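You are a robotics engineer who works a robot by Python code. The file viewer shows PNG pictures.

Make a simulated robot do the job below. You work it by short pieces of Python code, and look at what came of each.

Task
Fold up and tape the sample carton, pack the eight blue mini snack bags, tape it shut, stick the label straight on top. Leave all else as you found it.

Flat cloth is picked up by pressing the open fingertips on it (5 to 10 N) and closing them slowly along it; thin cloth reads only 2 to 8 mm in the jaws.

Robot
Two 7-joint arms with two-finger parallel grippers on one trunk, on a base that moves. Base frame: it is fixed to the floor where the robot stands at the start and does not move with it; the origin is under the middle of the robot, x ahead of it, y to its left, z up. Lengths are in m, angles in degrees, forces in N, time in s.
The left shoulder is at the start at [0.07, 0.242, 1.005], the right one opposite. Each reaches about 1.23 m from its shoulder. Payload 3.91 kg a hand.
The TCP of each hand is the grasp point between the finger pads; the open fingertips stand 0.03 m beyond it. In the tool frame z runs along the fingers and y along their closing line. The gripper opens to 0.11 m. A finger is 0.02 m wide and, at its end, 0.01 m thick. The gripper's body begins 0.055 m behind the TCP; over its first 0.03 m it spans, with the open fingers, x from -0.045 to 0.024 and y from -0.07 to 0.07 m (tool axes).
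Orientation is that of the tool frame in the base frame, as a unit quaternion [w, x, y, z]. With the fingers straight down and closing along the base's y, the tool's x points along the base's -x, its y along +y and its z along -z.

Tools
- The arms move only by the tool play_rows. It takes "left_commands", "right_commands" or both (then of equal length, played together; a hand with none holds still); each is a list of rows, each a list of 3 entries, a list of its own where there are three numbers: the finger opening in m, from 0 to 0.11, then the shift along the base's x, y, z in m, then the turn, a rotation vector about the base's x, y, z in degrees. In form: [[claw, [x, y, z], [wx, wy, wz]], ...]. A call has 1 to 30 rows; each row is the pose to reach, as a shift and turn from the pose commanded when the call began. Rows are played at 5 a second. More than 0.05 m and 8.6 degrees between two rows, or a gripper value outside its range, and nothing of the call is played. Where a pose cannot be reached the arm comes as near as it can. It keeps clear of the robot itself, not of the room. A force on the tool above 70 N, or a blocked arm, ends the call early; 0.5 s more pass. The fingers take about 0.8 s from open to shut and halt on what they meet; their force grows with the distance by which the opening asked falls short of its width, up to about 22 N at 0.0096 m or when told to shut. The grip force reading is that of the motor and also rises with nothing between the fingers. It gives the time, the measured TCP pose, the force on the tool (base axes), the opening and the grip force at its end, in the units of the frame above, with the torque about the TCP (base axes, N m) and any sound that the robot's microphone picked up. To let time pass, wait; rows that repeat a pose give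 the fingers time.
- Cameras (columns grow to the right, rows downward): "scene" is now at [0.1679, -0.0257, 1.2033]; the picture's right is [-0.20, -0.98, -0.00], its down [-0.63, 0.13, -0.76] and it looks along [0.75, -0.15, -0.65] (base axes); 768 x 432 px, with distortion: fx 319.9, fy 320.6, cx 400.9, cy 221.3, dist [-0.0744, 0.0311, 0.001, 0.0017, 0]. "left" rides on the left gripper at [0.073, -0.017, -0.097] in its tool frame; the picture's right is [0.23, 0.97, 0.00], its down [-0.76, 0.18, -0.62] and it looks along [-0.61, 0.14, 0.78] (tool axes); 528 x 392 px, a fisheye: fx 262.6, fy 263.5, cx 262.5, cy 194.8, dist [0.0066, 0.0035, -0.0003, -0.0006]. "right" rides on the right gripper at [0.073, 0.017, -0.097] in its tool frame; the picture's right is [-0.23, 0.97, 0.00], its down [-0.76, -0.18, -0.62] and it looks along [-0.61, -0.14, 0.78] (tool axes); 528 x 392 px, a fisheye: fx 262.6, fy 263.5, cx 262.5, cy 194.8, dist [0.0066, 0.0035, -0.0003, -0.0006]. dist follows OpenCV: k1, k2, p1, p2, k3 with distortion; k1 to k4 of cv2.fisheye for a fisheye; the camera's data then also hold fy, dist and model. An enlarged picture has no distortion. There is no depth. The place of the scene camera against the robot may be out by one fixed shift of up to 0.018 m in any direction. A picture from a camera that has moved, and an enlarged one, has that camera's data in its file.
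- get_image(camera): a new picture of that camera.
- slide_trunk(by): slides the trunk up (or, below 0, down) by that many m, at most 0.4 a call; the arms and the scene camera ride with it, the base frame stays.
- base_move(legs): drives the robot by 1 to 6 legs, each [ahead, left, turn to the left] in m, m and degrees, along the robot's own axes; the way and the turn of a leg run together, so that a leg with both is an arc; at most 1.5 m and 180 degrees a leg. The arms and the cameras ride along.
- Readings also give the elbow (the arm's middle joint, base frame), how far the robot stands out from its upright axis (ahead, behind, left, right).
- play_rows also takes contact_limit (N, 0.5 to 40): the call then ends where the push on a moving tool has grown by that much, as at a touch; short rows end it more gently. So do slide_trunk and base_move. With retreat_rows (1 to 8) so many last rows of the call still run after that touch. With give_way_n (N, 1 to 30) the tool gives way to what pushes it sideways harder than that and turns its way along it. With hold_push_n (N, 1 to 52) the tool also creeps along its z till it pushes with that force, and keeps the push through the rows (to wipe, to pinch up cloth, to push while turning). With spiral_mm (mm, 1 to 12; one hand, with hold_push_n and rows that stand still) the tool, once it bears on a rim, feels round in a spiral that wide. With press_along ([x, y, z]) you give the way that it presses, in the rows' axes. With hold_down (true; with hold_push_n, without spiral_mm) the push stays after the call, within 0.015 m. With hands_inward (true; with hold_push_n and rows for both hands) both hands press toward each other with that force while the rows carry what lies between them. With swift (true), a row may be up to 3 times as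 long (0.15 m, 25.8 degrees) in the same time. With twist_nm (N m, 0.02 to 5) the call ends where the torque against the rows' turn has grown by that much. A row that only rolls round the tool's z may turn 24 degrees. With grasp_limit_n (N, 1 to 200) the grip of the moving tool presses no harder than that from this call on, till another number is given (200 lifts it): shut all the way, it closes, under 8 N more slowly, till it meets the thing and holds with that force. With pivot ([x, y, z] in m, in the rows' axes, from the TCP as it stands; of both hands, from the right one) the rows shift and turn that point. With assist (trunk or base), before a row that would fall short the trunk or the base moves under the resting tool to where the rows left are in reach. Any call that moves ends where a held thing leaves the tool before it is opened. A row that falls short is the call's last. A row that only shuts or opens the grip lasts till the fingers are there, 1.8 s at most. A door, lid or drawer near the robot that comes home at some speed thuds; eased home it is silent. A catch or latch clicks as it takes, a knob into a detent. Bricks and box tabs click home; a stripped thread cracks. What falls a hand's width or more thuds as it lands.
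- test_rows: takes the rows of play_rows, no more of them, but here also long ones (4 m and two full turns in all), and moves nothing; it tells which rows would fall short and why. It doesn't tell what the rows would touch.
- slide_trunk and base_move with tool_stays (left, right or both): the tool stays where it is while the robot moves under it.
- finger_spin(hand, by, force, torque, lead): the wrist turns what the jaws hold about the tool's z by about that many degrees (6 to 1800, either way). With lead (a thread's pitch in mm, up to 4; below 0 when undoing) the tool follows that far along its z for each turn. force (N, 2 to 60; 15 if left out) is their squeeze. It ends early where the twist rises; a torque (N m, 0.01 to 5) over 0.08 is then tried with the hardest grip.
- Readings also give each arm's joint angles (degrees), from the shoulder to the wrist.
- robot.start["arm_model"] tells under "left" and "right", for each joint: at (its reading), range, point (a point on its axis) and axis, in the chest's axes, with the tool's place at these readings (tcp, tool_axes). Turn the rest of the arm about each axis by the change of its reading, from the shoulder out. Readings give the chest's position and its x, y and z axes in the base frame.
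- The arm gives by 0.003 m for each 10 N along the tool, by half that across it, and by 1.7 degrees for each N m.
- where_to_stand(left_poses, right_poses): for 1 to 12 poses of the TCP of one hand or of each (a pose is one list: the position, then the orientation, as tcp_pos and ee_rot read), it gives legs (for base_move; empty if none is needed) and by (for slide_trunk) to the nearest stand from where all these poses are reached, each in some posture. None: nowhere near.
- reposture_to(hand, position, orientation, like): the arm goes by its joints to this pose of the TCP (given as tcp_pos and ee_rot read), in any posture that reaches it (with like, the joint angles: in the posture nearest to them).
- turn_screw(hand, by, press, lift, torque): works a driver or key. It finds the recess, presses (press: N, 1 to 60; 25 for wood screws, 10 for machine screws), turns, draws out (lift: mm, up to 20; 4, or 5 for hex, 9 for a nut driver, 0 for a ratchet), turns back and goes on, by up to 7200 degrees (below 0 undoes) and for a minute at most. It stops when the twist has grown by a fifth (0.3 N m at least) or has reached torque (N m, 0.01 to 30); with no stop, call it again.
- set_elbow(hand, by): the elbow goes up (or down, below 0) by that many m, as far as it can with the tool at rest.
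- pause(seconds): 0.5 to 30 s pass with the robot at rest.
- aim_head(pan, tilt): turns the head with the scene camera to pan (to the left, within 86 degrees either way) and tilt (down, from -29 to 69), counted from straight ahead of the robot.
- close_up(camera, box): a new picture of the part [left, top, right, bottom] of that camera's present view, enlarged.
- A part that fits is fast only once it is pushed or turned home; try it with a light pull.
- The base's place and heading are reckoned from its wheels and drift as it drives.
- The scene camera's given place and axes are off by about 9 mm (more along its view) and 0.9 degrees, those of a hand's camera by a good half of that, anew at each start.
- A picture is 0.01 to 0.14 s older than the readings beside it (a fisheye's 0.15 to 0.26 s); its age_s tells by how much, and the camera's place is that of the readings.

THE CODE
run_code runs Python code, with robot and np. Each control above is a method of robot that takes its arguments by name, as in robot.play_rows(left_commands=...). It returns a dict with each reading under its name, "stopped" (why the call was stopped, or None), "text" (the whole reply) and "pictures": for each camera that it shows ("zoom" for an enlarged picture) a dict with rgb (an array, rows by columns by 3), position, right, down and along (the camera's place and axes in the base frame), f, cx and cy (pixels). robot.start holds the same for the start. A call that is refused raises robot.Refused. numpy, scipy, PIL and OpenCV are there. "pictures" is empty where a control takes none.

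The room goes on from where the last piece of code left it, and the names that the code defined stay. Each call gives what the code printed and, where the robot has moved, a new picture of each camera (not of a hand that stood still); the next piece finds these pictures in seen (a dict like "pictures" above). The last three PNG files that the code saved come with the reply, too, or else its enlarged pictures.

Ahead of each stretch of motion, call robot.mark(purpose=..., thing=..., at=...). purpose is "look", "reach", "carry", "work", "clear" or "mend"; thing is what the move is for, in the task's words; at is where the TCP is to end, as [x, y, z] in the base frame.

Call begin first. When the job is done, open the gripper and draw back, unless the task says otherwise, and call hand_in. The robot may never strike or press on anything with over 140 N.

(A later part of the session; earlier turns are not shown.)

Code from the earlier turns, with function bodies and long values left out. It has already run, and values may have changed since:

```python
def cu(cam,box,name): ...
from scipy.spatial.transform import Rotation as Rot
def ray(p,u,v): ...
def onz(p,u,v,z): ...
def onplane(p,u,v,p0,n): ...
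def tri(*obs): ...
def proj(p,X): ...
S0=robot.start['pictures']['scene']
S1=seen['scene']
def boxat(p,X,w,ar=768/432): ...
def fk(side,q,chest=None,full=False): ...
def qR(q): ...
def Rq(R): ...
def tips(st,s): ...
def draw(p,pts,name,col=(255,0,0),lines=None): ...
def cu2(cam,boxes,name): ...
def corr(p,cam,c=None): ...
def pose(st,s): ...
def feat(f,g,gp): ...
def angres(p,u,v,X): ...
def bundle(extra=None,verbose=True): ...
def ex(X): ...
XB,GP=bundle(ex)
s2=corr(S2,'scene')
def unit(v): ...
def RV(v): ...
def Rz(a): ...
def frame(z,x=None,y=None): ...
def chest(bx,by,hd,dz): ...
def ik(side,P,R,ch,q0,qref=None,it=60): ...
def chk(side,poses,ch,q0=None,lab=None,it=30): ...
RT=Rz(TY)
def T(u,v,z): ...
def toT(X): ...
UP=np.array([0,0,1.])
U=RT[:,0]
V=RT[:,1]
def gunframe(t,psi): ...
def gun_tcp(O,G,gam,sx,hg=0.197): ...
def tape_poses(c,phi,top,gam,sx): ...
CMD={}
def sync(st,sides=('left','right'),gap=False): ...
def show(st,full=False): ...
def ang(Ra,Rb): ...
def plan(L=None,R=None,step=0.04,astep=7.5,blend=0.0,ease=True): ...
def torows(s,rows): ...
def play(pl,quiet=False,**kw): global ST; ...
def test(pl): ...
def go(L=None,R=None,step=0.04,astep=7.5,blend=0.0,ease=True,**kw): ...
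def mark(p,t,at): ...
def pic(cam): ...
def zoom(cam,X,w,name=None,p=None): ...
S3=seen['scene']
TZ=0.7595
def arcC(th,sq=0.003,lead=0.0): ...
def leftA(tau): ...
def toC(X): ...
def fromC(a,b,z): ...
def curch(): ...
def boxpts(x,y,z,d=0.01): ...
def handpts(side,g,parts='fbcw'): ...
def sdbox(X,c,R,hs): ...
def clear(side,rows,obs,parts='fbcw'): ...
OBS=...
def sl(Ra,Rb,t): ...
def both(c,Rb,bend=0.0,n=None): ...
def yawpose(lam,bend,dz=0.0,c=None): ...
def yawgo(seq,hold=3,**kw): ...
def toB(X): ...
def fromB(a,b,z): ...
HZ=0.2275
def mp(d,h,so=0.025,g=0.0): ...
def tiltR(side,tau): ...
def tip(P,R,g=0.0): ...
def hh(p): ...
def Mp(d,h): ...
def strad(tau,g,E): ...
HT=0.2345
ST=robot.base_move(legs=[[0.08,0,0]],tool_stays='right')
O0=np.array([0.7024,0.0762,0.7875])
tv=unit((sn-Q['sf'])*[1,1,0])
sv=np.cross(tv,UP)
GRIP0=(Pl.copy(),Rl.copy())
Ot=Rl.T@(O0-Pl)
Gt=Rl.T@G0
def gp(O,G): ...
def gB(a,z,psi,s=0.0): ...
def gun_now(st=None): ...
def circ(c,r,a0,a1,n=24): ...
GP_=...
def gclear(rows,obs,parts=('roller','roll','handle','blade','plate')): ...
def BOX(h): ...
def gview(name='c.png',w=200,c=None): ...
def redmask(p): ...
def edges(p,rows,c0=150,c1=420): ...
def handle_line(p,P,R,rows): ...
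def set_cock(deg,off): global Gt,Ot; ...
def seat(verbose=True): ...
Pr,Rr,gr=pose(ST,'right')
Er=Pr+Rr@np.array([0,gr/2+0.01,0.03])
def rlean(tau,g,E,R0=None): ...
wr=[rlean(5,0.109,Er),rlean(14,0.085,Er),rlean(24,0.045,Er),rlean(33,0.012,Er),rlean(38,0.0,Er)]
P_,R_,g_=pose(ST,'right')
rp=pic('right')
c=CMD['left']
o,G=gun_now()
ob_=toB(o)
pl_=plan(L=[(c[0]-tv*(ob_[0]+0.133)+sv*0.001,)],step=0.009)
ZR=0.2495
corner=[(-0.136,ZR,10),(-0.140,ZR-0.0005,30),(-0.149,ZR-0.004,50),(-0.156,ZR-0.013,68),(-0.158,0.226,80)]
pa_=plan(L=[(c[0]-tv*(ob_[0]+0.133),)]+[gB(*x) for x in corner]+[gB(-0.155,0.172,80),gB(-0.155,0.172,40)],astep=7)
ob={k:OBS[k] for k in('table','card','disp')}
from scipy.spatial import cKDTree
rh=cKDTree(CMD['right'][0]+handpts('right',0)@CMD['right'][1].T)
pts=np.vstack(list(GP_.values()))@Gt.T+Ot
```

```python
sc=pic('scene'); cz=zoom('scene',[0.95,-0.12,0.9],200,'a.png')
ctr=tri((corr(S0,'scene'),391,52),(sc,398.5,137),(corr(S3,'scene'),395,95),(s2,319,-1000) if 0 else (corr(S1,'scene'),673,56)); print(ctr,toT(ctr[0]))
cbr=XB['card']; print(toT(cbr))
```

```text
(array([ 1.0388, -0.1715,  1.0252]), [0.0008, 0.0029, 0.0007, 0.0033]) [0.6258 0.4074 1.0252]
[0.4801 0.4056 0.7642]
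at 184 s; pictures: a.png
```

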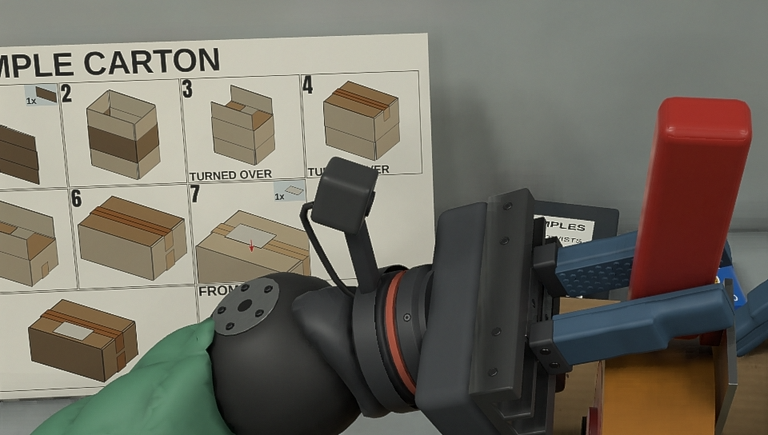

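```python
cu_=unit(U*0.1457+UP*0.261); cn_=np.cross(V,cu_)
OBS['card']=(T(0.553,0.619,0.8945)+cn_*0.02*np.sign(cn_@U),np.array([cn_,V,cu_]).T,[.022,.213,.152])
ob={k:OBS[k] for k in('table','card','disp')}; gclear(pa_['left'],ob); clear('left',pa_['left'],ob)
c=CMD['left']
pl_=plan(L=[(c[0]-tv*(ob_[0]+0.134)-sv*0.002,)],step=0.009)
mark('work','tape on the carton bottom',pl_['left'][-1][0])
play(pl_,hold_push_n=7,press_along=[0,0,-1]); seat(); gz=gview('a.png',w=240,c=fromB(0.0,0,HT))
```

```text
gun {'table': (0.1526, 21), 'card': (0.1422, 18), 'disp': (0.1419, 18)}
left {'table': (0.1574, 18), 'card': (0.0245, 18), 'disp': (0.0926, 18)}
L P [ 0.6292 -0.2124  1.1812] T [0.2276 0.3029 1.1812] z [-0.36 -0.84  0.4 ] x [-0.08  0.46  0.88] gap 0.0219 gf 21.8 F [-0.9, -0.1, 2.9] M [-0.06, -0.46, -0.01] q [44, 19, -51, 99, 151, -47, 82] el [0.45 0.36 0.95]
R P [ 0.6433 -0.3095  1.0215] T [0.2567 0.2092 1.0215] z [ 0.18  0.59 -0.78] x [ 0.96 -0.26  0.02] gap 0.0003 gf 17.5 F [0.4, 0.7, 15.1] M [0.14, -0.04, -0.02] q [54, 61, -60, 112, 96, -62, -130] el [ 0.19 -0.71  1.15]
t 187.4 stopped None base [-0.0424, 0.0237, -6.2] chest [-0.0315, 0.0173, 1.3092]
  > left joints allow a turn about the tool's z of: [240.0, -100.0]
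  > heard: rip, rip, rip
  > stops so far: 2, the hardest at 76 N
cock 0.12 off 0.0026 n 17
roller [-0.1334 -0.0018  0.2487] psi -13.7 Fbox [ 0.8308 -0.3603  2.9   ] Ms -0.46 | R [-0.1764  0.7867 15.1   ] [-0.099  -0.0867  0.262 ]
at 187 s; pictures: scene, left, a.png
```

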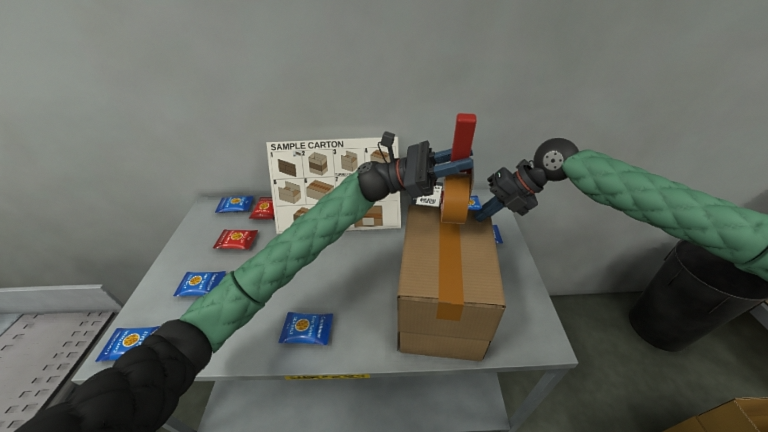

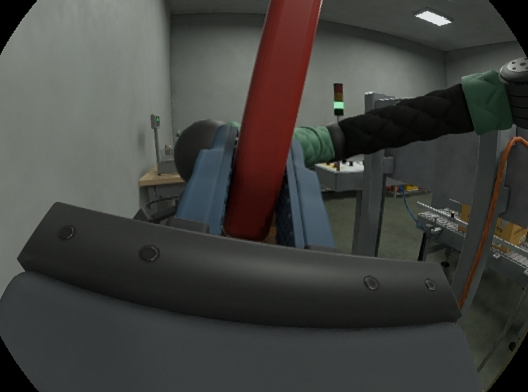

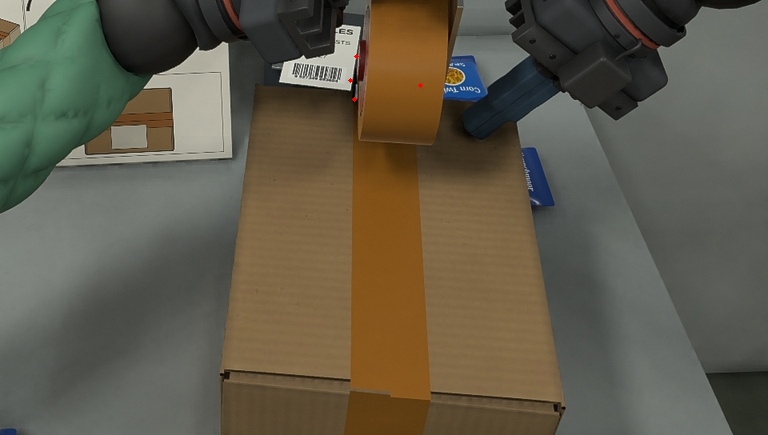

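```python
corner=[(-0.136,0.2485,8),(-0.140,0.2483,28),(-0.146,0.2462,44),(-0.1515,0.2410,58),(-0.1555,0.2335,70),(-0.1565,0.226,78)]
pl_=plan(L=[gB(a,z,p,-0.002) for a,z,p in corner],step=0.02,astep=5)
mark('work','tape on the carton bottom',gB(-0.156,0.172,78)[0])
play(pl_); seat(); gz=gview('a.png',w=240,c=fromB(-0.1,0,HT)); rz=zoom('right',fromB(-0.15,0,0.21),200,'b.png')
```

```text
L P [ 0.8915 -0.2908  1.0549] T [0.4989 0.2665 1.0549] z [ 0.14 -0.99  0.09] x [0.97 0.15 0.18] gap 0.0233 gf 22.3 F [-0.8, 0.8, -4.0] M [-0.09, -0.3, 0.01] q [58, 11, -63, 66, 148, -30, 167] el [0.53 0.28 1.04]
R P [ 0.6432 -0.3096  1.0215] T [0.2566 0.2091 1.0215] z [ 0.18  0.59 -0.78] x [ 0.96 -0.26  0.02] gap 0.0003 gf 18.0 F [0.3, 1.4, 15.7] M [0.19, -0.02, 0.02] q [54, 61, -60, 113, 96, -62, -130] el [ 0.19 -0.71  1.16]
t 191.8 stopped None base [-0.0424, 0.0237, -6.2] chest [-0.0272, 0.0171, 1.309]
  > left joints allow a turn about the tool's z of: [350.0, -10.0]
  > heard: rip
  > stops so far: 2, the hardest at 76 N
cock 3.83 off 0.0019 n 18
roller [-0.1603 -0.003   0.2135] psi 74.8 Fbox [ 0.9999  0.5293 -4.    ] Ms -0.31 | R [ 0.1251  1.4263 15.7   ] [-0.099  -0.0868  0.262 ]
at 192 s; pictures: scene, left, a.png, b.png
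```

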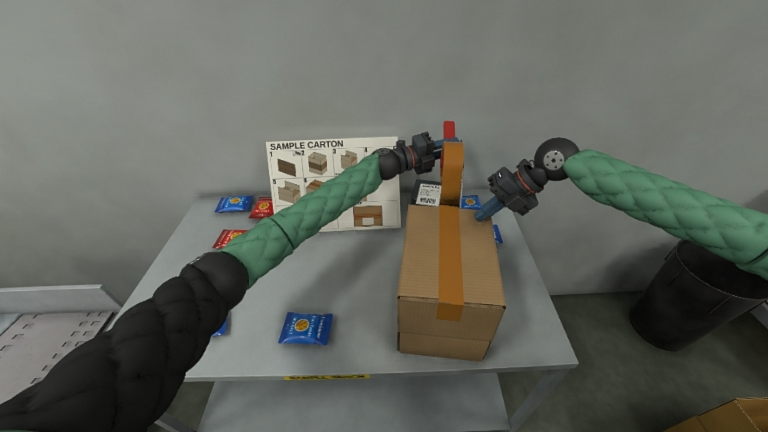

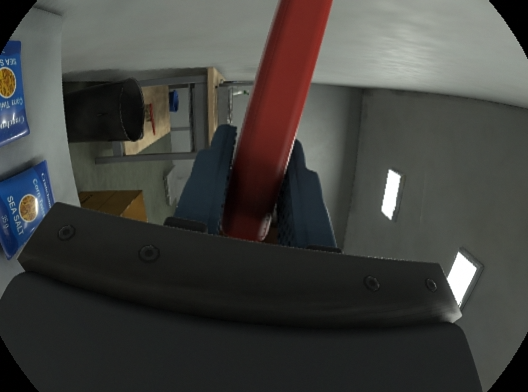

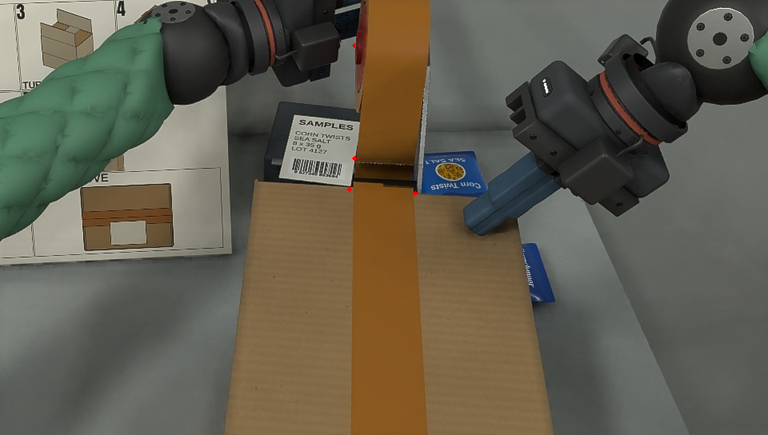

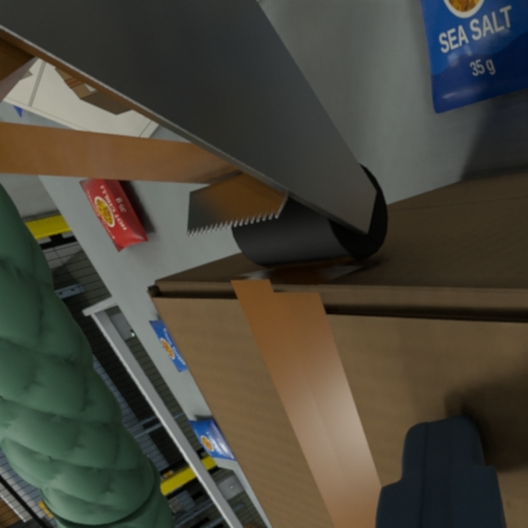

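```python
sync(ST,('left',)); c=CMD['left']
rows=[[c[0]+tv*0.002,c[1],0.0]]*4+plan(L=[(c[0]+tv*0.002-UP*0.042,)],step=0.005,ease=False)['left']
play({'left':rows},hold_push_n=5,press_along=[float(x) for x in tv]); seat(); gz=gview('a.png',w=240,c=fromB(-0.1,0,HT)); rz=zoom('right',fromB(-0.15,0,0.19),200,'b.png')
```

```text
L P [ 0.8903 -0.2903  1.0138] T [0.4977 0.2668 1.0138] z [ 0.14 -0.99  0.09] x [0.97 0.15 0.19] gap 0.0229 gf 21.6 F [5.3, -2.2, -3.6] M [-0.15, -0.7, -0.05] q [55, 10, -61, 63, 148, -32, 162] el [0.51 0.26 1.02]
R P [ 0.6431 -0.3096  1.0214] T [0.2565 0.2091 1.0214] z [ 0.18  0.6  -0.78] x [ 0.96 -0.26  0.02] gap 0.0003 gf 17.3 F [-0.3, -1.1, 15.9] M [0.19, -0.04, 0.04] q [54, 61, -60, 113, 96, -62, -130] el [ 0.19 -0.71  1.16]
t 194.9 stopped None base [-0.0424, 0.0237, -6.2] chest [-0.0274, 0.0155, 1.3085]
  > left joints allow a turn about the tool's z of: [350.0, -10.0]
  > heard: rip, rip
  > stops so far: 2, the hardest at 76 N
cock 3.72 off 0.0020 n 18
roller [-0.1601 -0.0023  0.1704] psi 74.0 Fbox [-5.7127 -0.5437 -3.6   ] Ms -0.71 | R [-0.0368 -1.1396 15.9   ] [-0.0989 -0.0869  0.2619]
at 195 s; pictures: scene, left, a.png, b.png
```

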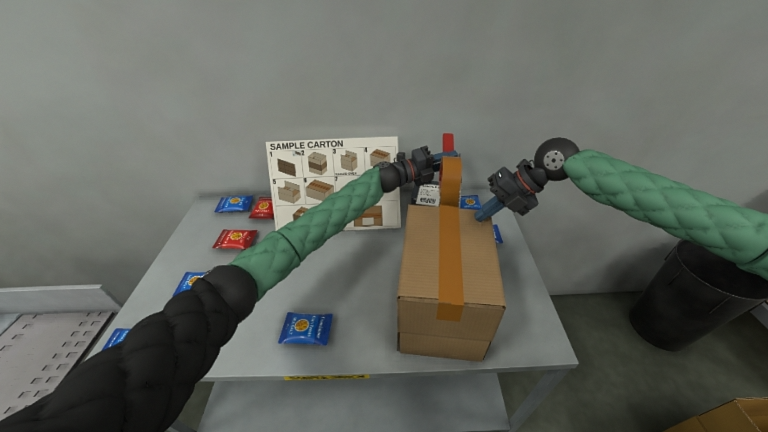

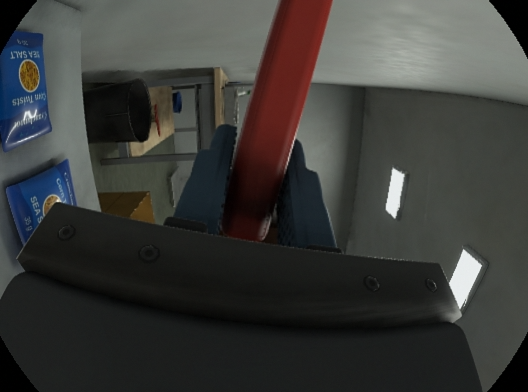

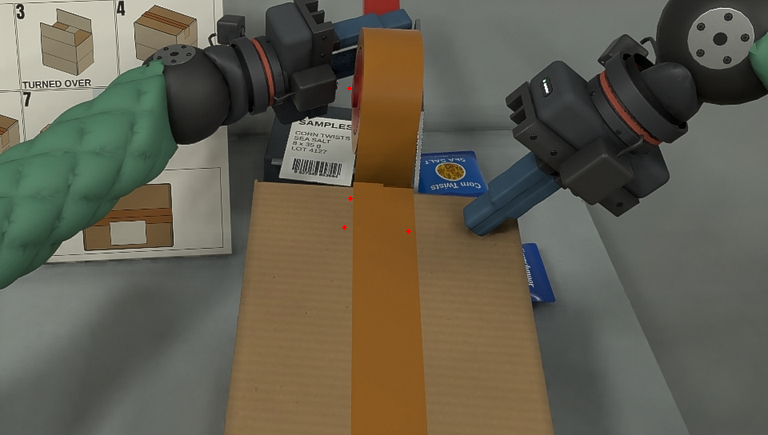

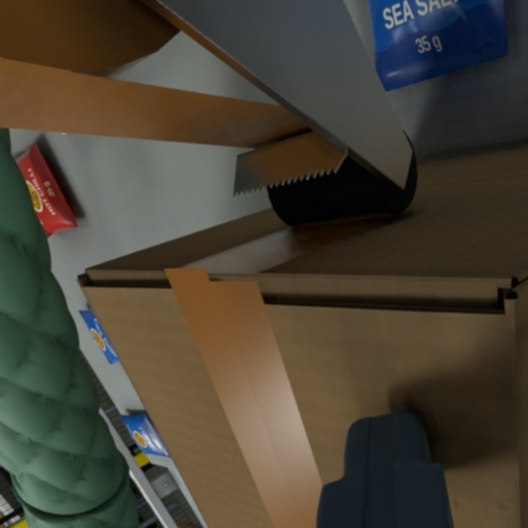

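```python
o,G=gun_now(); ob_=toB(o)
pl_=plan(L=[gB(ob_[0],ob_[2],p,ob_[1]) for p in(66,58,50,45)],step=0.02,astep=3.5)
play(pl_); seat(); gz=gview('a.png',w=240,c=fromB(-0.1,0,HT)); rz=zoom('right',fromB(-0.15,0,0.19),200,'b.png')
```

```text
L P [ 0.8299 -0.2731  1.0849] T [0.4353 0.2744 1.0849] z [ 0.03 -0.96  0.27] x [0.77 0.2  0.6 ] gap 0.0234 gf 22.2 F [3.7, -0.1, -4.2] M [-0.18, -0.82, -0.07] q [48, 10, -50, 74, 142, -37, 139] el [0.48 0.28 0.97]
R P [ 0.6431 -0.3096  1.0214] T [0.2565 0.2091 1.0214] z [ 0.18  0.6  -0.78] x [ 0.96 -0.26  0.02] gap 0.0003 gf 17.3 F [-0.4, 0.7, 16.4] M [0.19, -0.02, 0.01] q [54, 61, -60, 112, 96, -62, -130] el [ 0.2  -0.71  1.15]
t 197.3 stopped None base [-0.0424, 0.0237, -6.2] chest [-0.0287, 0.0166, 1.3087]
  > left joints allow a turn about the tool's z of: [320.0, -40.0]
  > stops so far: 2, the hardest at 76 N
cock 3.81 off 0.0017 n 17
roller [-0.1597 -0.001   0.1693] psi 44.9 Fbox [-3.5657  0.9928 -4.2   ] Ms -0.84 | R [ 0.5882  0.5514 16.4   ] [-0.0989 -0.0869  0.2619]
at 197 s; pictures: scene, left, a.png, b.png
```

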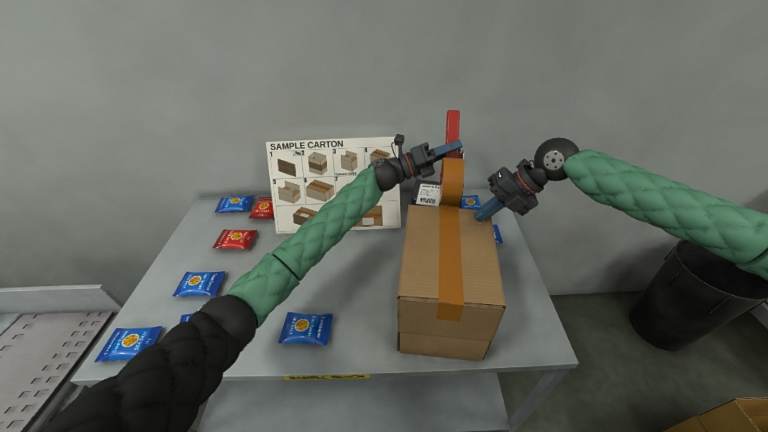

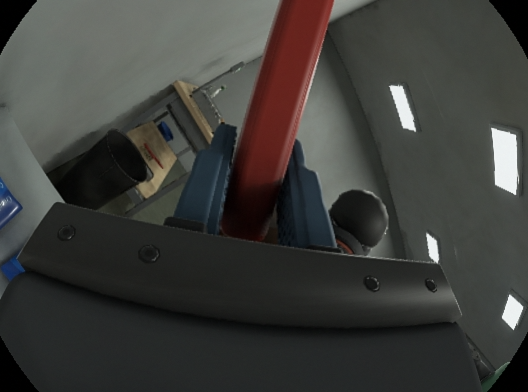

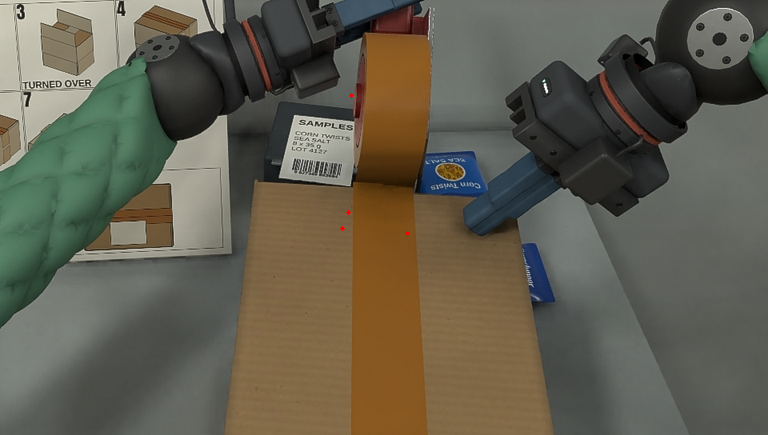

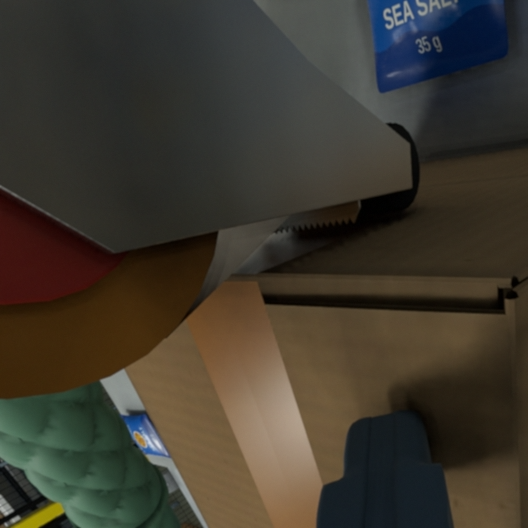

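```python
pl_=plan(L=[gB(ob_[0],ob_[2],37,ob_[1])],step=0.02,astep=2); pl_['left']+=[pl_['left'][-1]]
play(pl_); seat(); gz=gview('a.png',w=240,c=fromB(-0.1,0,HT)); rz=zoom('right',fromB(-0.15,0,0.2),140,'b.png')
```

```text
L P [ 0.8088 -0.267   1.1004] T [0.4135 0.2771 1.1004] z [-0.01 -0.95  0.32] x [0.69 0.22 0.69] gap 0.0235 gf 22.2 F [4.5, -0.7, -2.1] M [-0.04, -0.86, -0.17] q [46, 10, -47, 77, 141, -40, 132] el [0.47 0.28 0.95]
R P [ 0.6431 -0.3096  1.0214] T [0.2565 0.2091 1.0214] z [ 0.18  0.6  -0.78] x [ 0.96 -0.26  0.02] gap 0.0003 gf 17.4 F [-0.9, 0.0, 16.9] M [0.18, 0.01, 0.01] q [54, 61, -60, 112, 96, -62, -130] el [ 0.2  -0.71  1.15]
t 198.7 stopped None base [-0.0424, 0.0237, -6.2] chest [-0.0287, 0.0166, 1.3087]
  > left joints allow a turn about the tool's z of: [320.0, -50.0]
  > heard: snap
  > stops so far: 2, the hardest at 76 N
cock 4.24 off 0.0026 n 15
roller [-0.1615 -0.0014  0.1712] psi 36.4 Fbox [-4.5068  0.6546 -2.1   ] Ms -0.83 | R [ 0.8602 -0.2647 16.9   ] [-0.0989 -0.0869  0.2619]
at 199 s; pictures: scene, left, a.png, b.png
```

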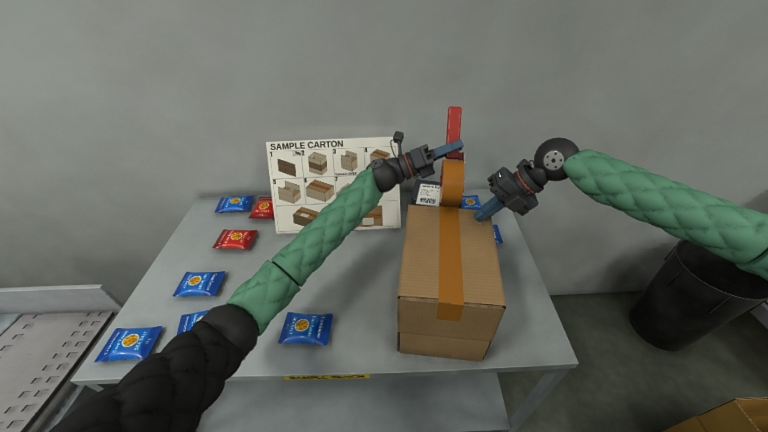

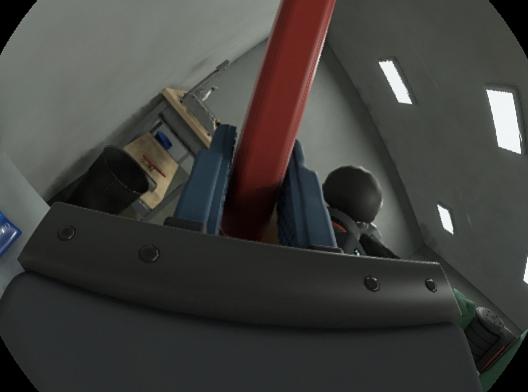

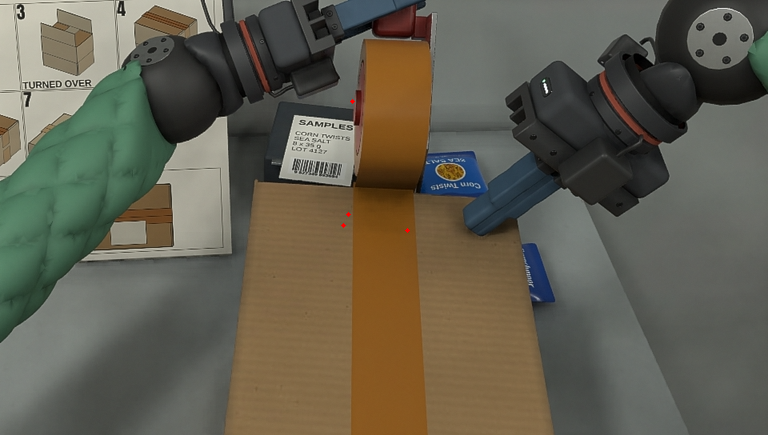

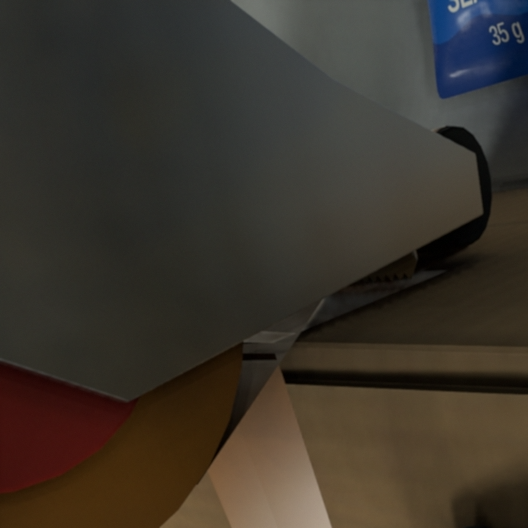

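```python
sync(ST,('left',)); o,G=gun_now(); ob_=toB(o)
mark('clear','tape gun',gB(ob_[0]-0.045,ob_[2]+0.02,36)[0])
go(L=[gB(ob_[0]-0.015,ob_[2]+0.002,36,ob_[1]),gB(ob_[0]-0.045,ob_[2]+0.02,34,ob_[1]+0.01)],step=[0.006,0.015])
seat(); rz=zoom('right',fromB(-0.16,0,0.2),200,'b.png')
```

```text
L P [ 0.8474 -0.2687  1.1223] T [0.4519 0.2815 1.1223] z [-0.   -0.94  0.33] x [0.68 0.24 0.7 ] gap 0.0234 gf 22.2 F [0.6, 0.4, -4.3] M [-0.01, -0.26, 0.03] q [49, 8, -45, 72, 142, -42, 132] el [0.48 0.26 0.98]
R P [ 0.6431 -0.3096  1.0215] T [0.2565 0.2091 1.0215] z [ 0.18  0.6  -0.78] x [ 0.96 -0.26  0.02] gap 0.0003 gf 17.0 F [-0.1, 0.7, 17.5] M [0.17, -0.01, 0.0] q [54, 61, -60, 112, 96, -62, -130] el [ 0.2  -0.71  1.15]
t 200.7 stopped None base [-0.0424, 0.0237, -6.2] chest [-0.0289, 0.0165, 1.3087]
  > left joints allow a turn about the tool's z of: [310.0, -50.0]
  > stops so far: 2, the hardest at 76 N
cock 4.28 off 0.0028 n 18
at 201 s; pictures: scene, left, b.png
```

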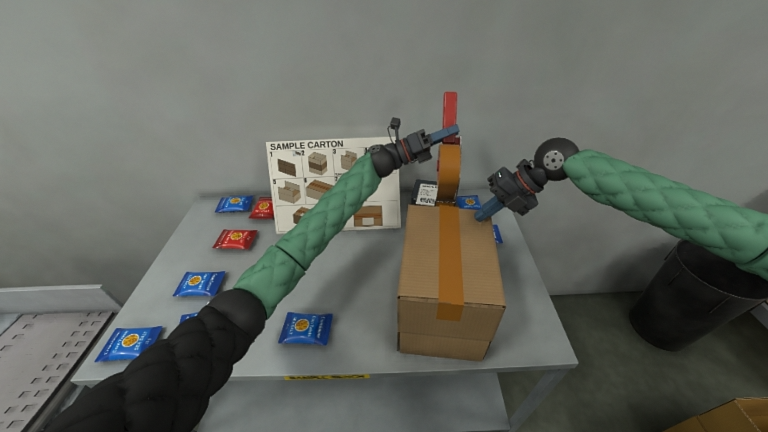

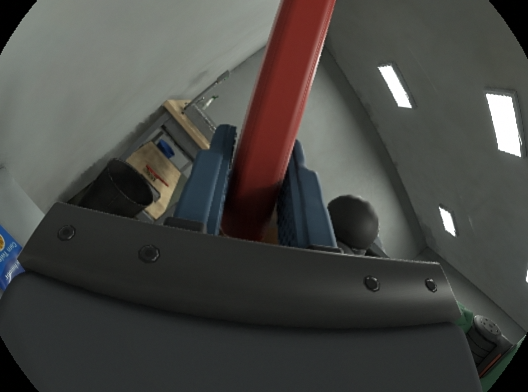

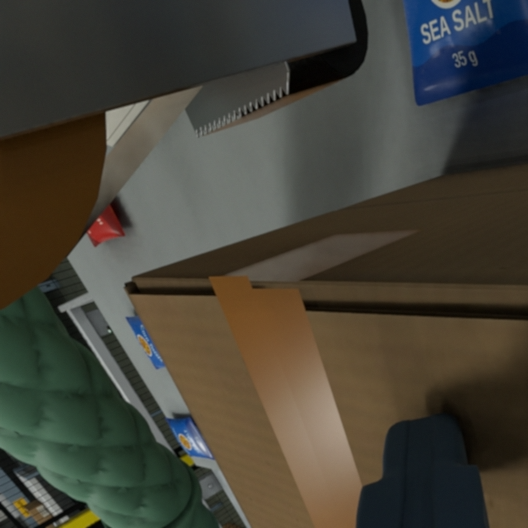

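```python
sync(ST,('right',)); ZG=0.134
cl_=CMD['left']; cr_=CMD['right']; P0g,R0g=GRIP0
Rsq_R=frame(sv,x=-UP); Rsq_L=frame(-sv,x=-UP)
wl=[(cl_[0]+sv*0.10+UP*0.015,sl(cl_[1],R0g,0.1)),(T(0.36,0.58,1.06),sl(cl_[1],R0g,0.45)),(T(0.275,0.76,0.91),sl(cl_[1],R0g,0.9)),(P0g+UP*0.04,R0g),(P0g+UP*0.008,R0g)]
wr=[(cr_[0]+UP*0.025-sv*0.01,),tip(fromB(-0.05,-0.16,HT+0.01),sl(cr_[1],Rsq_R,0.35),0.03),tip(fromB(0,-0.16,ZG+0.03),sl(cr_[1],Rsq_R,0.85),0.09),tip(fromB(0,-0.135,ZG),Rsq_R,0.10),tip(fromB(0,-0.122,ZG),Rsq_R,0.10)]
pl_=plan(L=wl,R=wr,step=[0.035,0.04,0.04,0.03,0.015],astep=6,blend=1.0)
ob={k:v for k,v in OBS.items() if k!='gun'}; ob['box']=BOX(HT); ob['r2']=(T(.43,.9455,TZ+.016),RT,[.05,.065,.016]); ob['b6']=(T(.407,.338,TZ+.016),RT,[.065,.05,.016])
gclear(pl_['left'][:-3],ob); clear('left',pl_['left'],ob); clear('right',pl_['right'][3:],ob); test(pl_)
q=chk('left',[(r[0],r[1]) for r in pl_['left'][::5]],curch(),q0=ST['left_joint angles'],it=12)
q=chk('right',[(r[0],r[1]) for r in pl_['right'][::5]],curch(),q0=ST['right_joint angles'],it=12)
```

```text
gun {'table': (0.0499, 27), 'card': (0.1377, 27), 'disp': (0.1649, 0), 'b5': (0.0757, 27), 'box': (-0.0074, 4), 'r2': (0.1074, 26), 'b6': (0.1525, 0)}
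left {'table': (0.0096, 30), 'card': (0.1228, 0), 'disp': (0.1865, 0), 'b5': (0.0627, 30), 'box': (0.0953, 0), 'r2': (0.1179, 30), 'b6': (0.2251, 0)}
right {'table': (0.034, 26), 'card': (0.3656, 0), 'disp': (0.3029, 27), 'b5': (0.399, 27), 'box': (0.0151, 2), 'r2': (0.7109, 0), 'b6': (0.1918, 27)}
31 rows; left hand would fall short: row 11, 12, 13, 14, 15, 16, 17, 18, 19, 20, 21, 22, 23, 24, 25, 26, 27, 28, 29, 30 (row 11: joint 5, 7 at its end (1 is at the shoulder); short by 0.01 m and 3.0 degrees; another posture of the arm reaches the last pose; with assist the robot looks for a place from which the rows are in reach)
left 0 [ 48.   7. -42.  71. 137. -43. 135.] err 0.000 0.0 elbow [0.48 0.25 0.97]
left 1 [ 56.  32. -64.  92. 133.  -6. 168.] err 0.000 0.0 elbow [0.49 0.46 1.06]
left 2 [  90.   44. -110.  108.  164.   27.  172.] err 0.003 2.8 elbow [0.51 0.56 1.29]
left 3 [ 109.   40. -136.  117.  164.   44.  172.] err 0.070 34.7 elbow [0.51 0.53 1.43]
left 4 [ 112.   37. -141.  123.  164.   59.  172.] err 0.165 61.6 elbow [0.51 0.51 1.45]
left 5 [ 102.   43. -130.  127.  164.   78.  169.] err 0.261 83.3 elbow [0.51 0.55 1.37]
left 6 [ 73.  49. -99. 120. 164.  96. 162.] err 0.266 79.6 elbow [0.46 0.59 1.19]
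right 0 [  53.   61.  -59.  111.   97.  -63. -131.] err 0.000 0.0 elbow [ 0.2  -0.71  1.15]
right 1 [  51.   64.  -56.  111.  105.  -63. -130.] err 0.000 0.0 elbow [ 0.17 -0.72  1.16]
right 2 [  44.   69.  -52.  110.  120.  -62. -128.] err 0.000 0.0 elbow [ 0.12 -0.74  1.16]
right 3 [  35.   70.  -49.  108.  133.  -60. -125.] err 0.000 0.0 elbow [ 0.09 -0.74  1.15]
right 4 [  24.   69.  -44.  107.  144.  -57. -120.] err 0.000 0.0 elbow [ 0.06 -0.73  1.12]
right 5 [  11.   66.  -36.  106.  153.  -54. -114.] err 0.000 0.0 elbow [ 0.03 -0.72  1.08]
right 6 [   5.   58.  -29.  105.  151.  -52. -104.] err 0.000 0.0 elbow [ 0.01 -0.68  1.01]
at 201 s; pictures: scene
```

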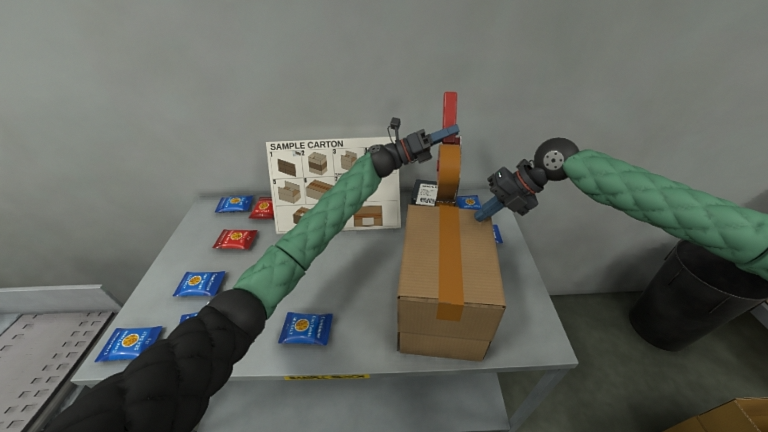

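```python
def fkw(side,q):
    c,Rc=curch(); P,R=fk(side,q); return c+Rc@P,Rc@R
qa=np.array(ST['left_joint angles']); qb=np.array([74,45,-104,95,63,-88,-26.])
for f in np.linspace(0,1,7):
    P,R=fkw('left',qa+(qb-qa)*f); print(round(f,2),toT(P),np.round(R[:,2],2),np.round(R[:,0],2),'roller',toT(P+R@Ot))
```

```text
0.0 [0.443  0.2843 1.1336] [-0.01 -0.94  0.33] [0.67 0.24 0.7 ] roller [0.3643 0.2894 0.9619]
0.17 [0.3938 0.2856 1.0755] [-0.2  -0.98 -0.02] [ 0.01 -0.02  1.  ] roller [0.4423 0.3587 0.9081]
0.33 [0.3566 0.3274 0.9962] [-0.29 -0.87 -0.4 ] [-0.64 -0.14  0.76] roller [0.5063 0.4158 0.9221]
0.5 [0.3308 0.4099 0.9165] [-0.28 -0.63 -0.73] [-0.95  0.08  0.3 ] roller [0.5154 0.4352 0.9486]
0.67 [0.3111 0.5247 0.8535] [-0.2  -0.29 -0.94] [-0.86  0.51  0.02] roller [0.4622 0.4444 0.9337]
0.83 [0.2902 0.6577 0.8165] [-0.09  0.08 -0.99] [-0.48  0.87  0.11] roller [0.3641 0.4926 0.8714]
1.0 [0.2617 0.7933 0.8067] [ 0.01  0.42 -0.91] [-0.01  0.91  0.42] roller [0.2446 0.6052 0.8013]
at 201 s; pictures: none, as the robot has not moved
```

```python
def Rj(f): return fkw('left',qa+(qb-qa)*f)[1]
def at(Ro,R): return (np.array(Ro)-R@Ot,R,0.0)
wl=[at(T(0.385,0.40,0.985),sl(cl_[1],Rj(0.17),0.3)),at(T(0.385,0.52,0.97),Rj(0.17)),at(T(0.38,0.575,0.95),Rj(0.36)),at(T(0.36,0.59,0.93),Rj(0.6)),at(T(0.30,0.60,0.87),Rj(0.84)),(P0g+UP*0.035,R0g),(P0g+UP*0.008,R0g)]
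wr=[(cr_[0]+UP*0.025-sv*0.01,),tip(fromB(-0.06,-0.15,HT+0.02),sl(cr_[1],Rsq_R,0.25),0.03),tip(fromB(-0.02,-0.165,HT-0.02),sl(cr_[1],Rsq_R,0.55),0.06),tip(fromB(0,-0.16,ZG+0.03),sl(cr_[1],Rsq_R,0.85),0.09),tip(fromB(0,-0.14,ZG),Rsq_R,0.10),tip(fromB(0,-0.128,ZG),Rsq_R,0.10),tip(fromB(0,-0.122,ZG),Rsq_R,0.10)]
pl_=plan(L=wl,R=wr,step=[0.035,0.04,0.04,0.04,0.04,0.03,0.015],astep=7,blend=1.0)
gclear(pl_['left'][:-3],ob); clear('left',pl_['left'],ob); clear('right',pl_['right'][3:],ob); test(pl_)
q=chk('left',[(r[0],r[1]) for r in pl_['left'][::4]],curch(),q0=ST['left_joint angles'],it=12)
```

```text
gun {'table': (0.0073, 29), 'card': (0.1311, 33), 'disp': (0.1608, 0), 'b5': (-0.0079, 25), 'box': (0.0234, 4), 'r2': (0.1204, 34), 'b6': (0.1518, 0)}
left {'table': (0.0096, 37), 'card': (0.127, 0), 'disp': (0.1919, 0), 'b5': (0.0409, 26), 'box': (0.0556, 14), 'r2': (0.1179, 37), 'b6': (0.2292, 17)}
right {'table': (0.034, 28), 'card': (0.3681, 34), 'disp': (0.3029, 34), 'b5': (0.399, 34), 'box': (0.0181, 1), 'r2': (0.7141, 0), 'b6': (0.1918, 34)}
38 rows; left hand would fall short: row 25, 26, 27, 28, 29, 30 (row 25: joint 5, 7 at its end (1 is at the shoulder); short by 0.006 m and 87.0 degrees; another posture of the arm reaches the last pose; with assist the robot looks for a place from which the rows are in reach)
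left 0 [ 48.   7. -41.  71. 137. -47. 132.] err 0.000 0.0 elbow [0.48 0.25 0.97]
left 1 [ 47.  18. -40.  83. 129. -54. 127.] err 0.000 0.0 elbow [0.47 0.35 0.98]
left 2 [ 43.  26. -39.  94. 119. -62. 112.] err 0.000 0.0 elbow [0.44 0.43 0.97]
left 3 [ 40.  31. -42. 101. 110. -69.  93.] err 0.000 0.0 elbow [0.41 0.48 0.96]
left 4 [ 39.  37. -46. 104. 101. -76.  71.] err 0.000 0.0 elbow [0.39 0.52 0.98]
left 5 [ 40.  42. -51. 104.  91. -81.  47.] err 0.000 0.0 elbow [0.38 0.56 1.  ]
left 6 [ 43.  46. -59. 103.  81. -85.  25.] err 0.000 0.0 elbow [0.38 0.59 1.03]
left 7 [ 50.  48. -67. 100.  71. -90.   2.] err 0.000 0.0 elbow [0.4  0.6  1.07]
left 8 [ 57.  48. -78.  98.  62. -95. -19.] err 0.000 0.0 elbow [0.43 0.59 1.1 ]
left 9 [ 62.  45. -86.  95.  55. -97. -32.] err 0.000 0.0 elbow [0.45 0.57 1.12]
at 201 s; pictures: scene
```

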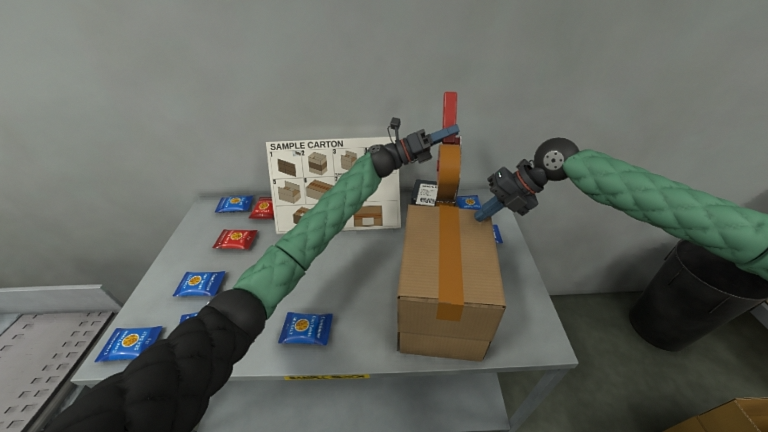

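```python
def torows(s,rows):
    P0,R0,_=CMD[s]; out=[]; prev=np.zeros(3)
    for P,R,g in rows:
        v=np.degrees(Rot.from_matrix(R@R0.T).as_rotvec()); n=np.linalg.norm(v)
        if n>90:
            v2=v*(n-360)/n
            if np.linalg.norm(v2-prev)<np.linalg.norm(v-prev): v=v2
        prev=v; out.append([float(np.clip(g,0,0.11)),[float(x) for x in P-P0],[float(x) for x in v]])
    return out
wl=[at(T(0.385,0.40,0.985),sl(cl_[1],Rj(0.17),0.3)),at(T(0.385,0.52,0.99),Rj(0.17)),at(T(0.38,0.575,1.0),Rj(0.36)),at(T(0.36,0.59,1.0),Rj(0.6)),at(T(0.30,0.60,0.93),Rj(0.84)),(P0g+UP*0.04,R0g),(P0g+UP*0.008,R0g)]
pl_=plan(L=wl,R=wr,step=[0.035,0.04,0.04,0.04,0.04,0.03,0.015],astep=7,blend=1.0)
gclear(pl_['left'][:-4],ob); clear('left',pl_['left'],ob); test(pl_)
```

```text
gun {'table': (0.0514, 34), 'card': (0.1383, 34), 'disp': (0.1608, 0), 'b5': (0.055, 26), 'box': (0.0276, 4), 'r2': (0.1311, 34), 'b6': (0.1518, 0)}
left {'table': (0.0096, 38), 'card': (0.1269, 0), 'disp': (0.1917, 0), 'b5': (0.0627, 38), 'box': (0.0759, 14), 'r2': (0.1179, 38), 'b6': (0.2296, 0)}
39 rows; every row is in reach
at 201 s; pictures: scene
```

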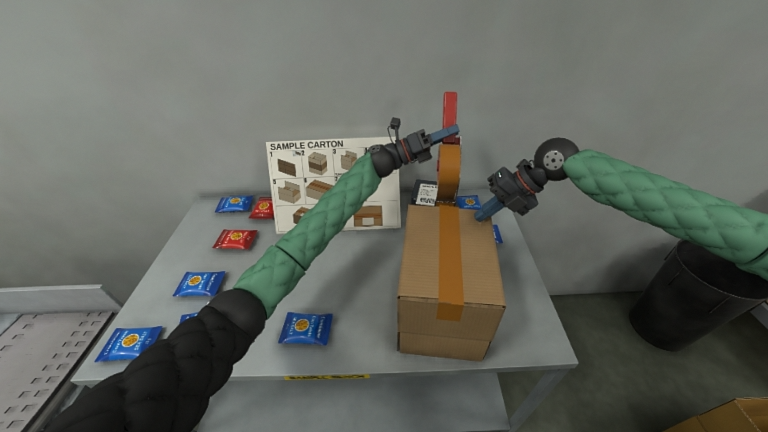

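```python
mark('carry','tape gun',P0g)
play(pl_); seat()
gs4=zoom('scene',[0.74,0.2,0.79],150); o,G=gun_now()
draw(gs4,[o-G[:,2]*0.0275,o+G@[.1047,.06,-.03]],'c.png'); print(o,O0)
```

```text
L P [0.7394 0.2645 0.8001] T [0.2619 0.7912 0.8001] z [-0.    0.43 -0.9 ] x [-0.01  0.9   0.43] gap 0.0218 gf 22.6 F [0.0, 0.2, -2.5] M [0.08, 0.1, 0.04] q [60, 46, -84, 95, 54, -98, -31] el [0.45 0.57 1.11]
R P [ 0.5299 -0.3428  0.8864] T [0.1499 0.1586 0.8864] z [0.29 0.96 0.  ] x [-0.  0. -1.] gap 0.0995 gf 0.0 F [0.9, -0.3, 0.1] M [0.03, -0.01, 0.0] q [1, 54, -22, 105, 145, -55, -99] el [-0.01 -0.65  0.98]
t 209.7 stopped None base [-0.0424, 0.0237, -6.2] chest [-0.0304, 0.0183, 1.3084]
  > left joints allow a turn about the tool's z of: [150.0, -220.0]
  > right joints allow a turn about the tool's z of: [280.0, -90.0]
  > stops so far: 2, the hardest at 76 N
cock 0.42 off -0.0005 n 19
[0.7036 0.0783 0.794 ] [0.7024 0.0762 0.7875]
at 210 s; pictures: scene, right, left, c.png
```

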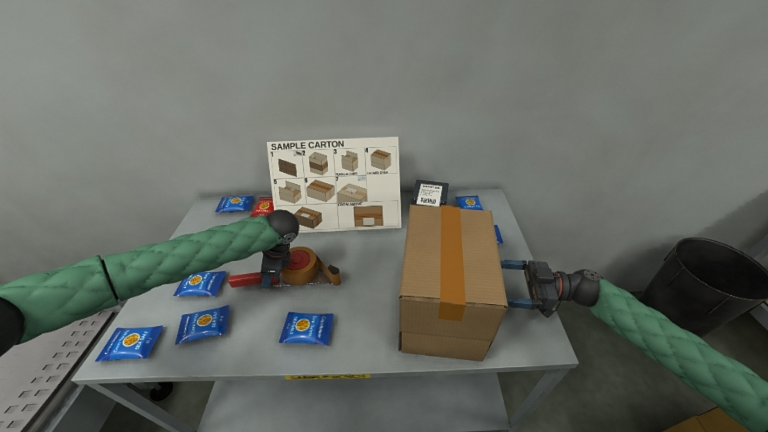

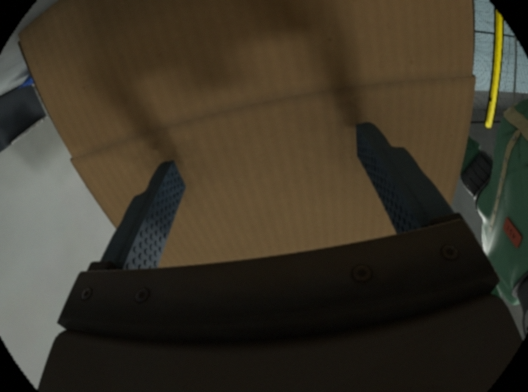

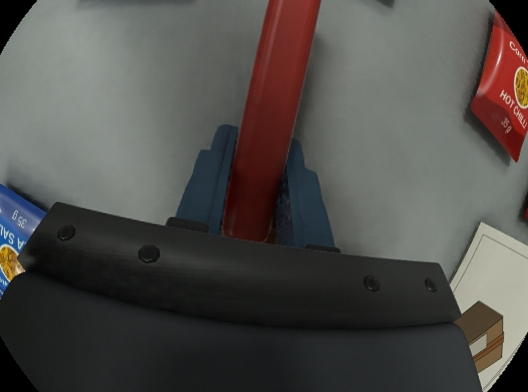

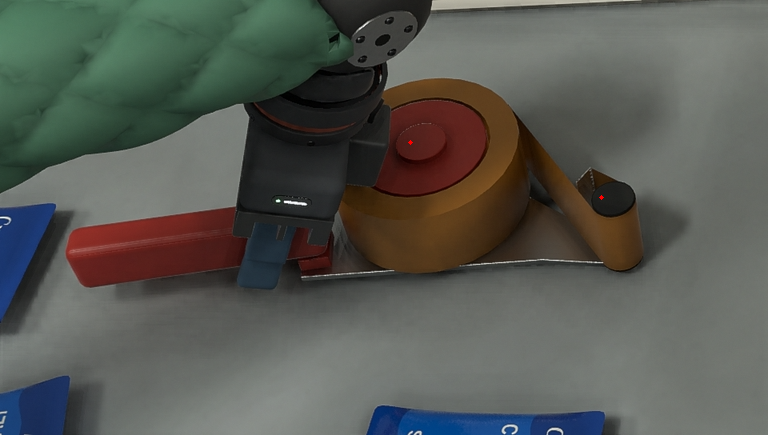

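```python
sync(ST)
c=CMD['left']; Pd=np.array([c[0][0],c[0][1],P0g[2]+0.001])
play({'left':[[c[0]+(Pd-c[0])*f,sl(c[1],R0g,f),0.0] for f in(.3,.65,1,1)]+[[Pd,R0g,g] for g in(0.03,0.045,0.05)]},quiet=True)
zb=zoom('scene',fromB(.05,0,.16),300,'b.png')
mark('reach','sample carton',fromB(0,0.133,ZG))
c=CMD['left']
wl=[(Pd-R0g[:,2]*0.05,R0g,0.055),(T(0.21,0.66,0.93),sl(R0g,Rsq_L,0.35),0.08),tip(fromB(0,0.16,ZG+0.04),sl(R0g,Rsq_L,0.85),0.10),tip(fromB(0,0.128,ZG+0.015),Rsq_L,0.10),tip(fromB(0,0.120,ZG),Rsq_L,0.10)]
pl_=plan(L=wl,step=[0.02,0.04,0.04,0.03,0.015],astep=7,blend=0.8)
ob2=dict(ob); ob2['roll']=(np.array([0.764,0.180,TZ+0.03]),np.eye(3),[.055,.055,.029]); ob2['roller']=(np.array([0.712,0.09,TZ+0.029]),np.eye(3),[.022,.027,.029])
clear('left',pl_['left'][2:],ob2); test(pl_)
q=chk('left',[(r[0],r[1]) for r in pl_['left'][::4]+pl_['left'][-1:]],curch(),q0=ST['left_joint angles'],it=12)
```

```text
left {'table': (0.034, 19), 'card': (0.1706, 0), 'disp': (0.2631, 19), 'b5': (0.0158, 19), 'box': (0.017, 19), 'r2': (0.1209, 0), 'b6': (0.1349, 19), 'roll': (0.0017, 1), 'roller': (0.0251, 17)}
22 rows; every row is in reach
left 0 [ 61.  45. -86.  94.  55. -96. -32.] err 0.000 0.0 elbow [0.45 0.57 1.11]
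left 1 [ 63.  47. -82. 101.  65. -93. -31.] err 0.000 0.0 elbow [0.45 0.58 1.14]
left 2 [ 60.  51. -74. 109.  81. -79. -35.] err 0.000 0.0 elbow [0.42 0.61 1.13]
left 3 [ 52.  49. -67. 108.  97. -63. -47.] err 0.000 0.0 elbow [0.4  0.61 1.09]
left 4 [ 41.  43. -57. 105. 116. -54. -66.] err 0.000 0.0 elbow [0.38 0.57 1.  ]
left 5 [ 28.  32. -47.  96. 129. -59. -86.] err 0.000 0.0 elbow [0.33 0.49 0.9 ]
left 6 [ 26.  30. -44.  95. 127. -60. -85.] err 0.000 0.0 elbow [0.32 0.48 0.89]
at 212 s; pictures: scene, left, b.png
```

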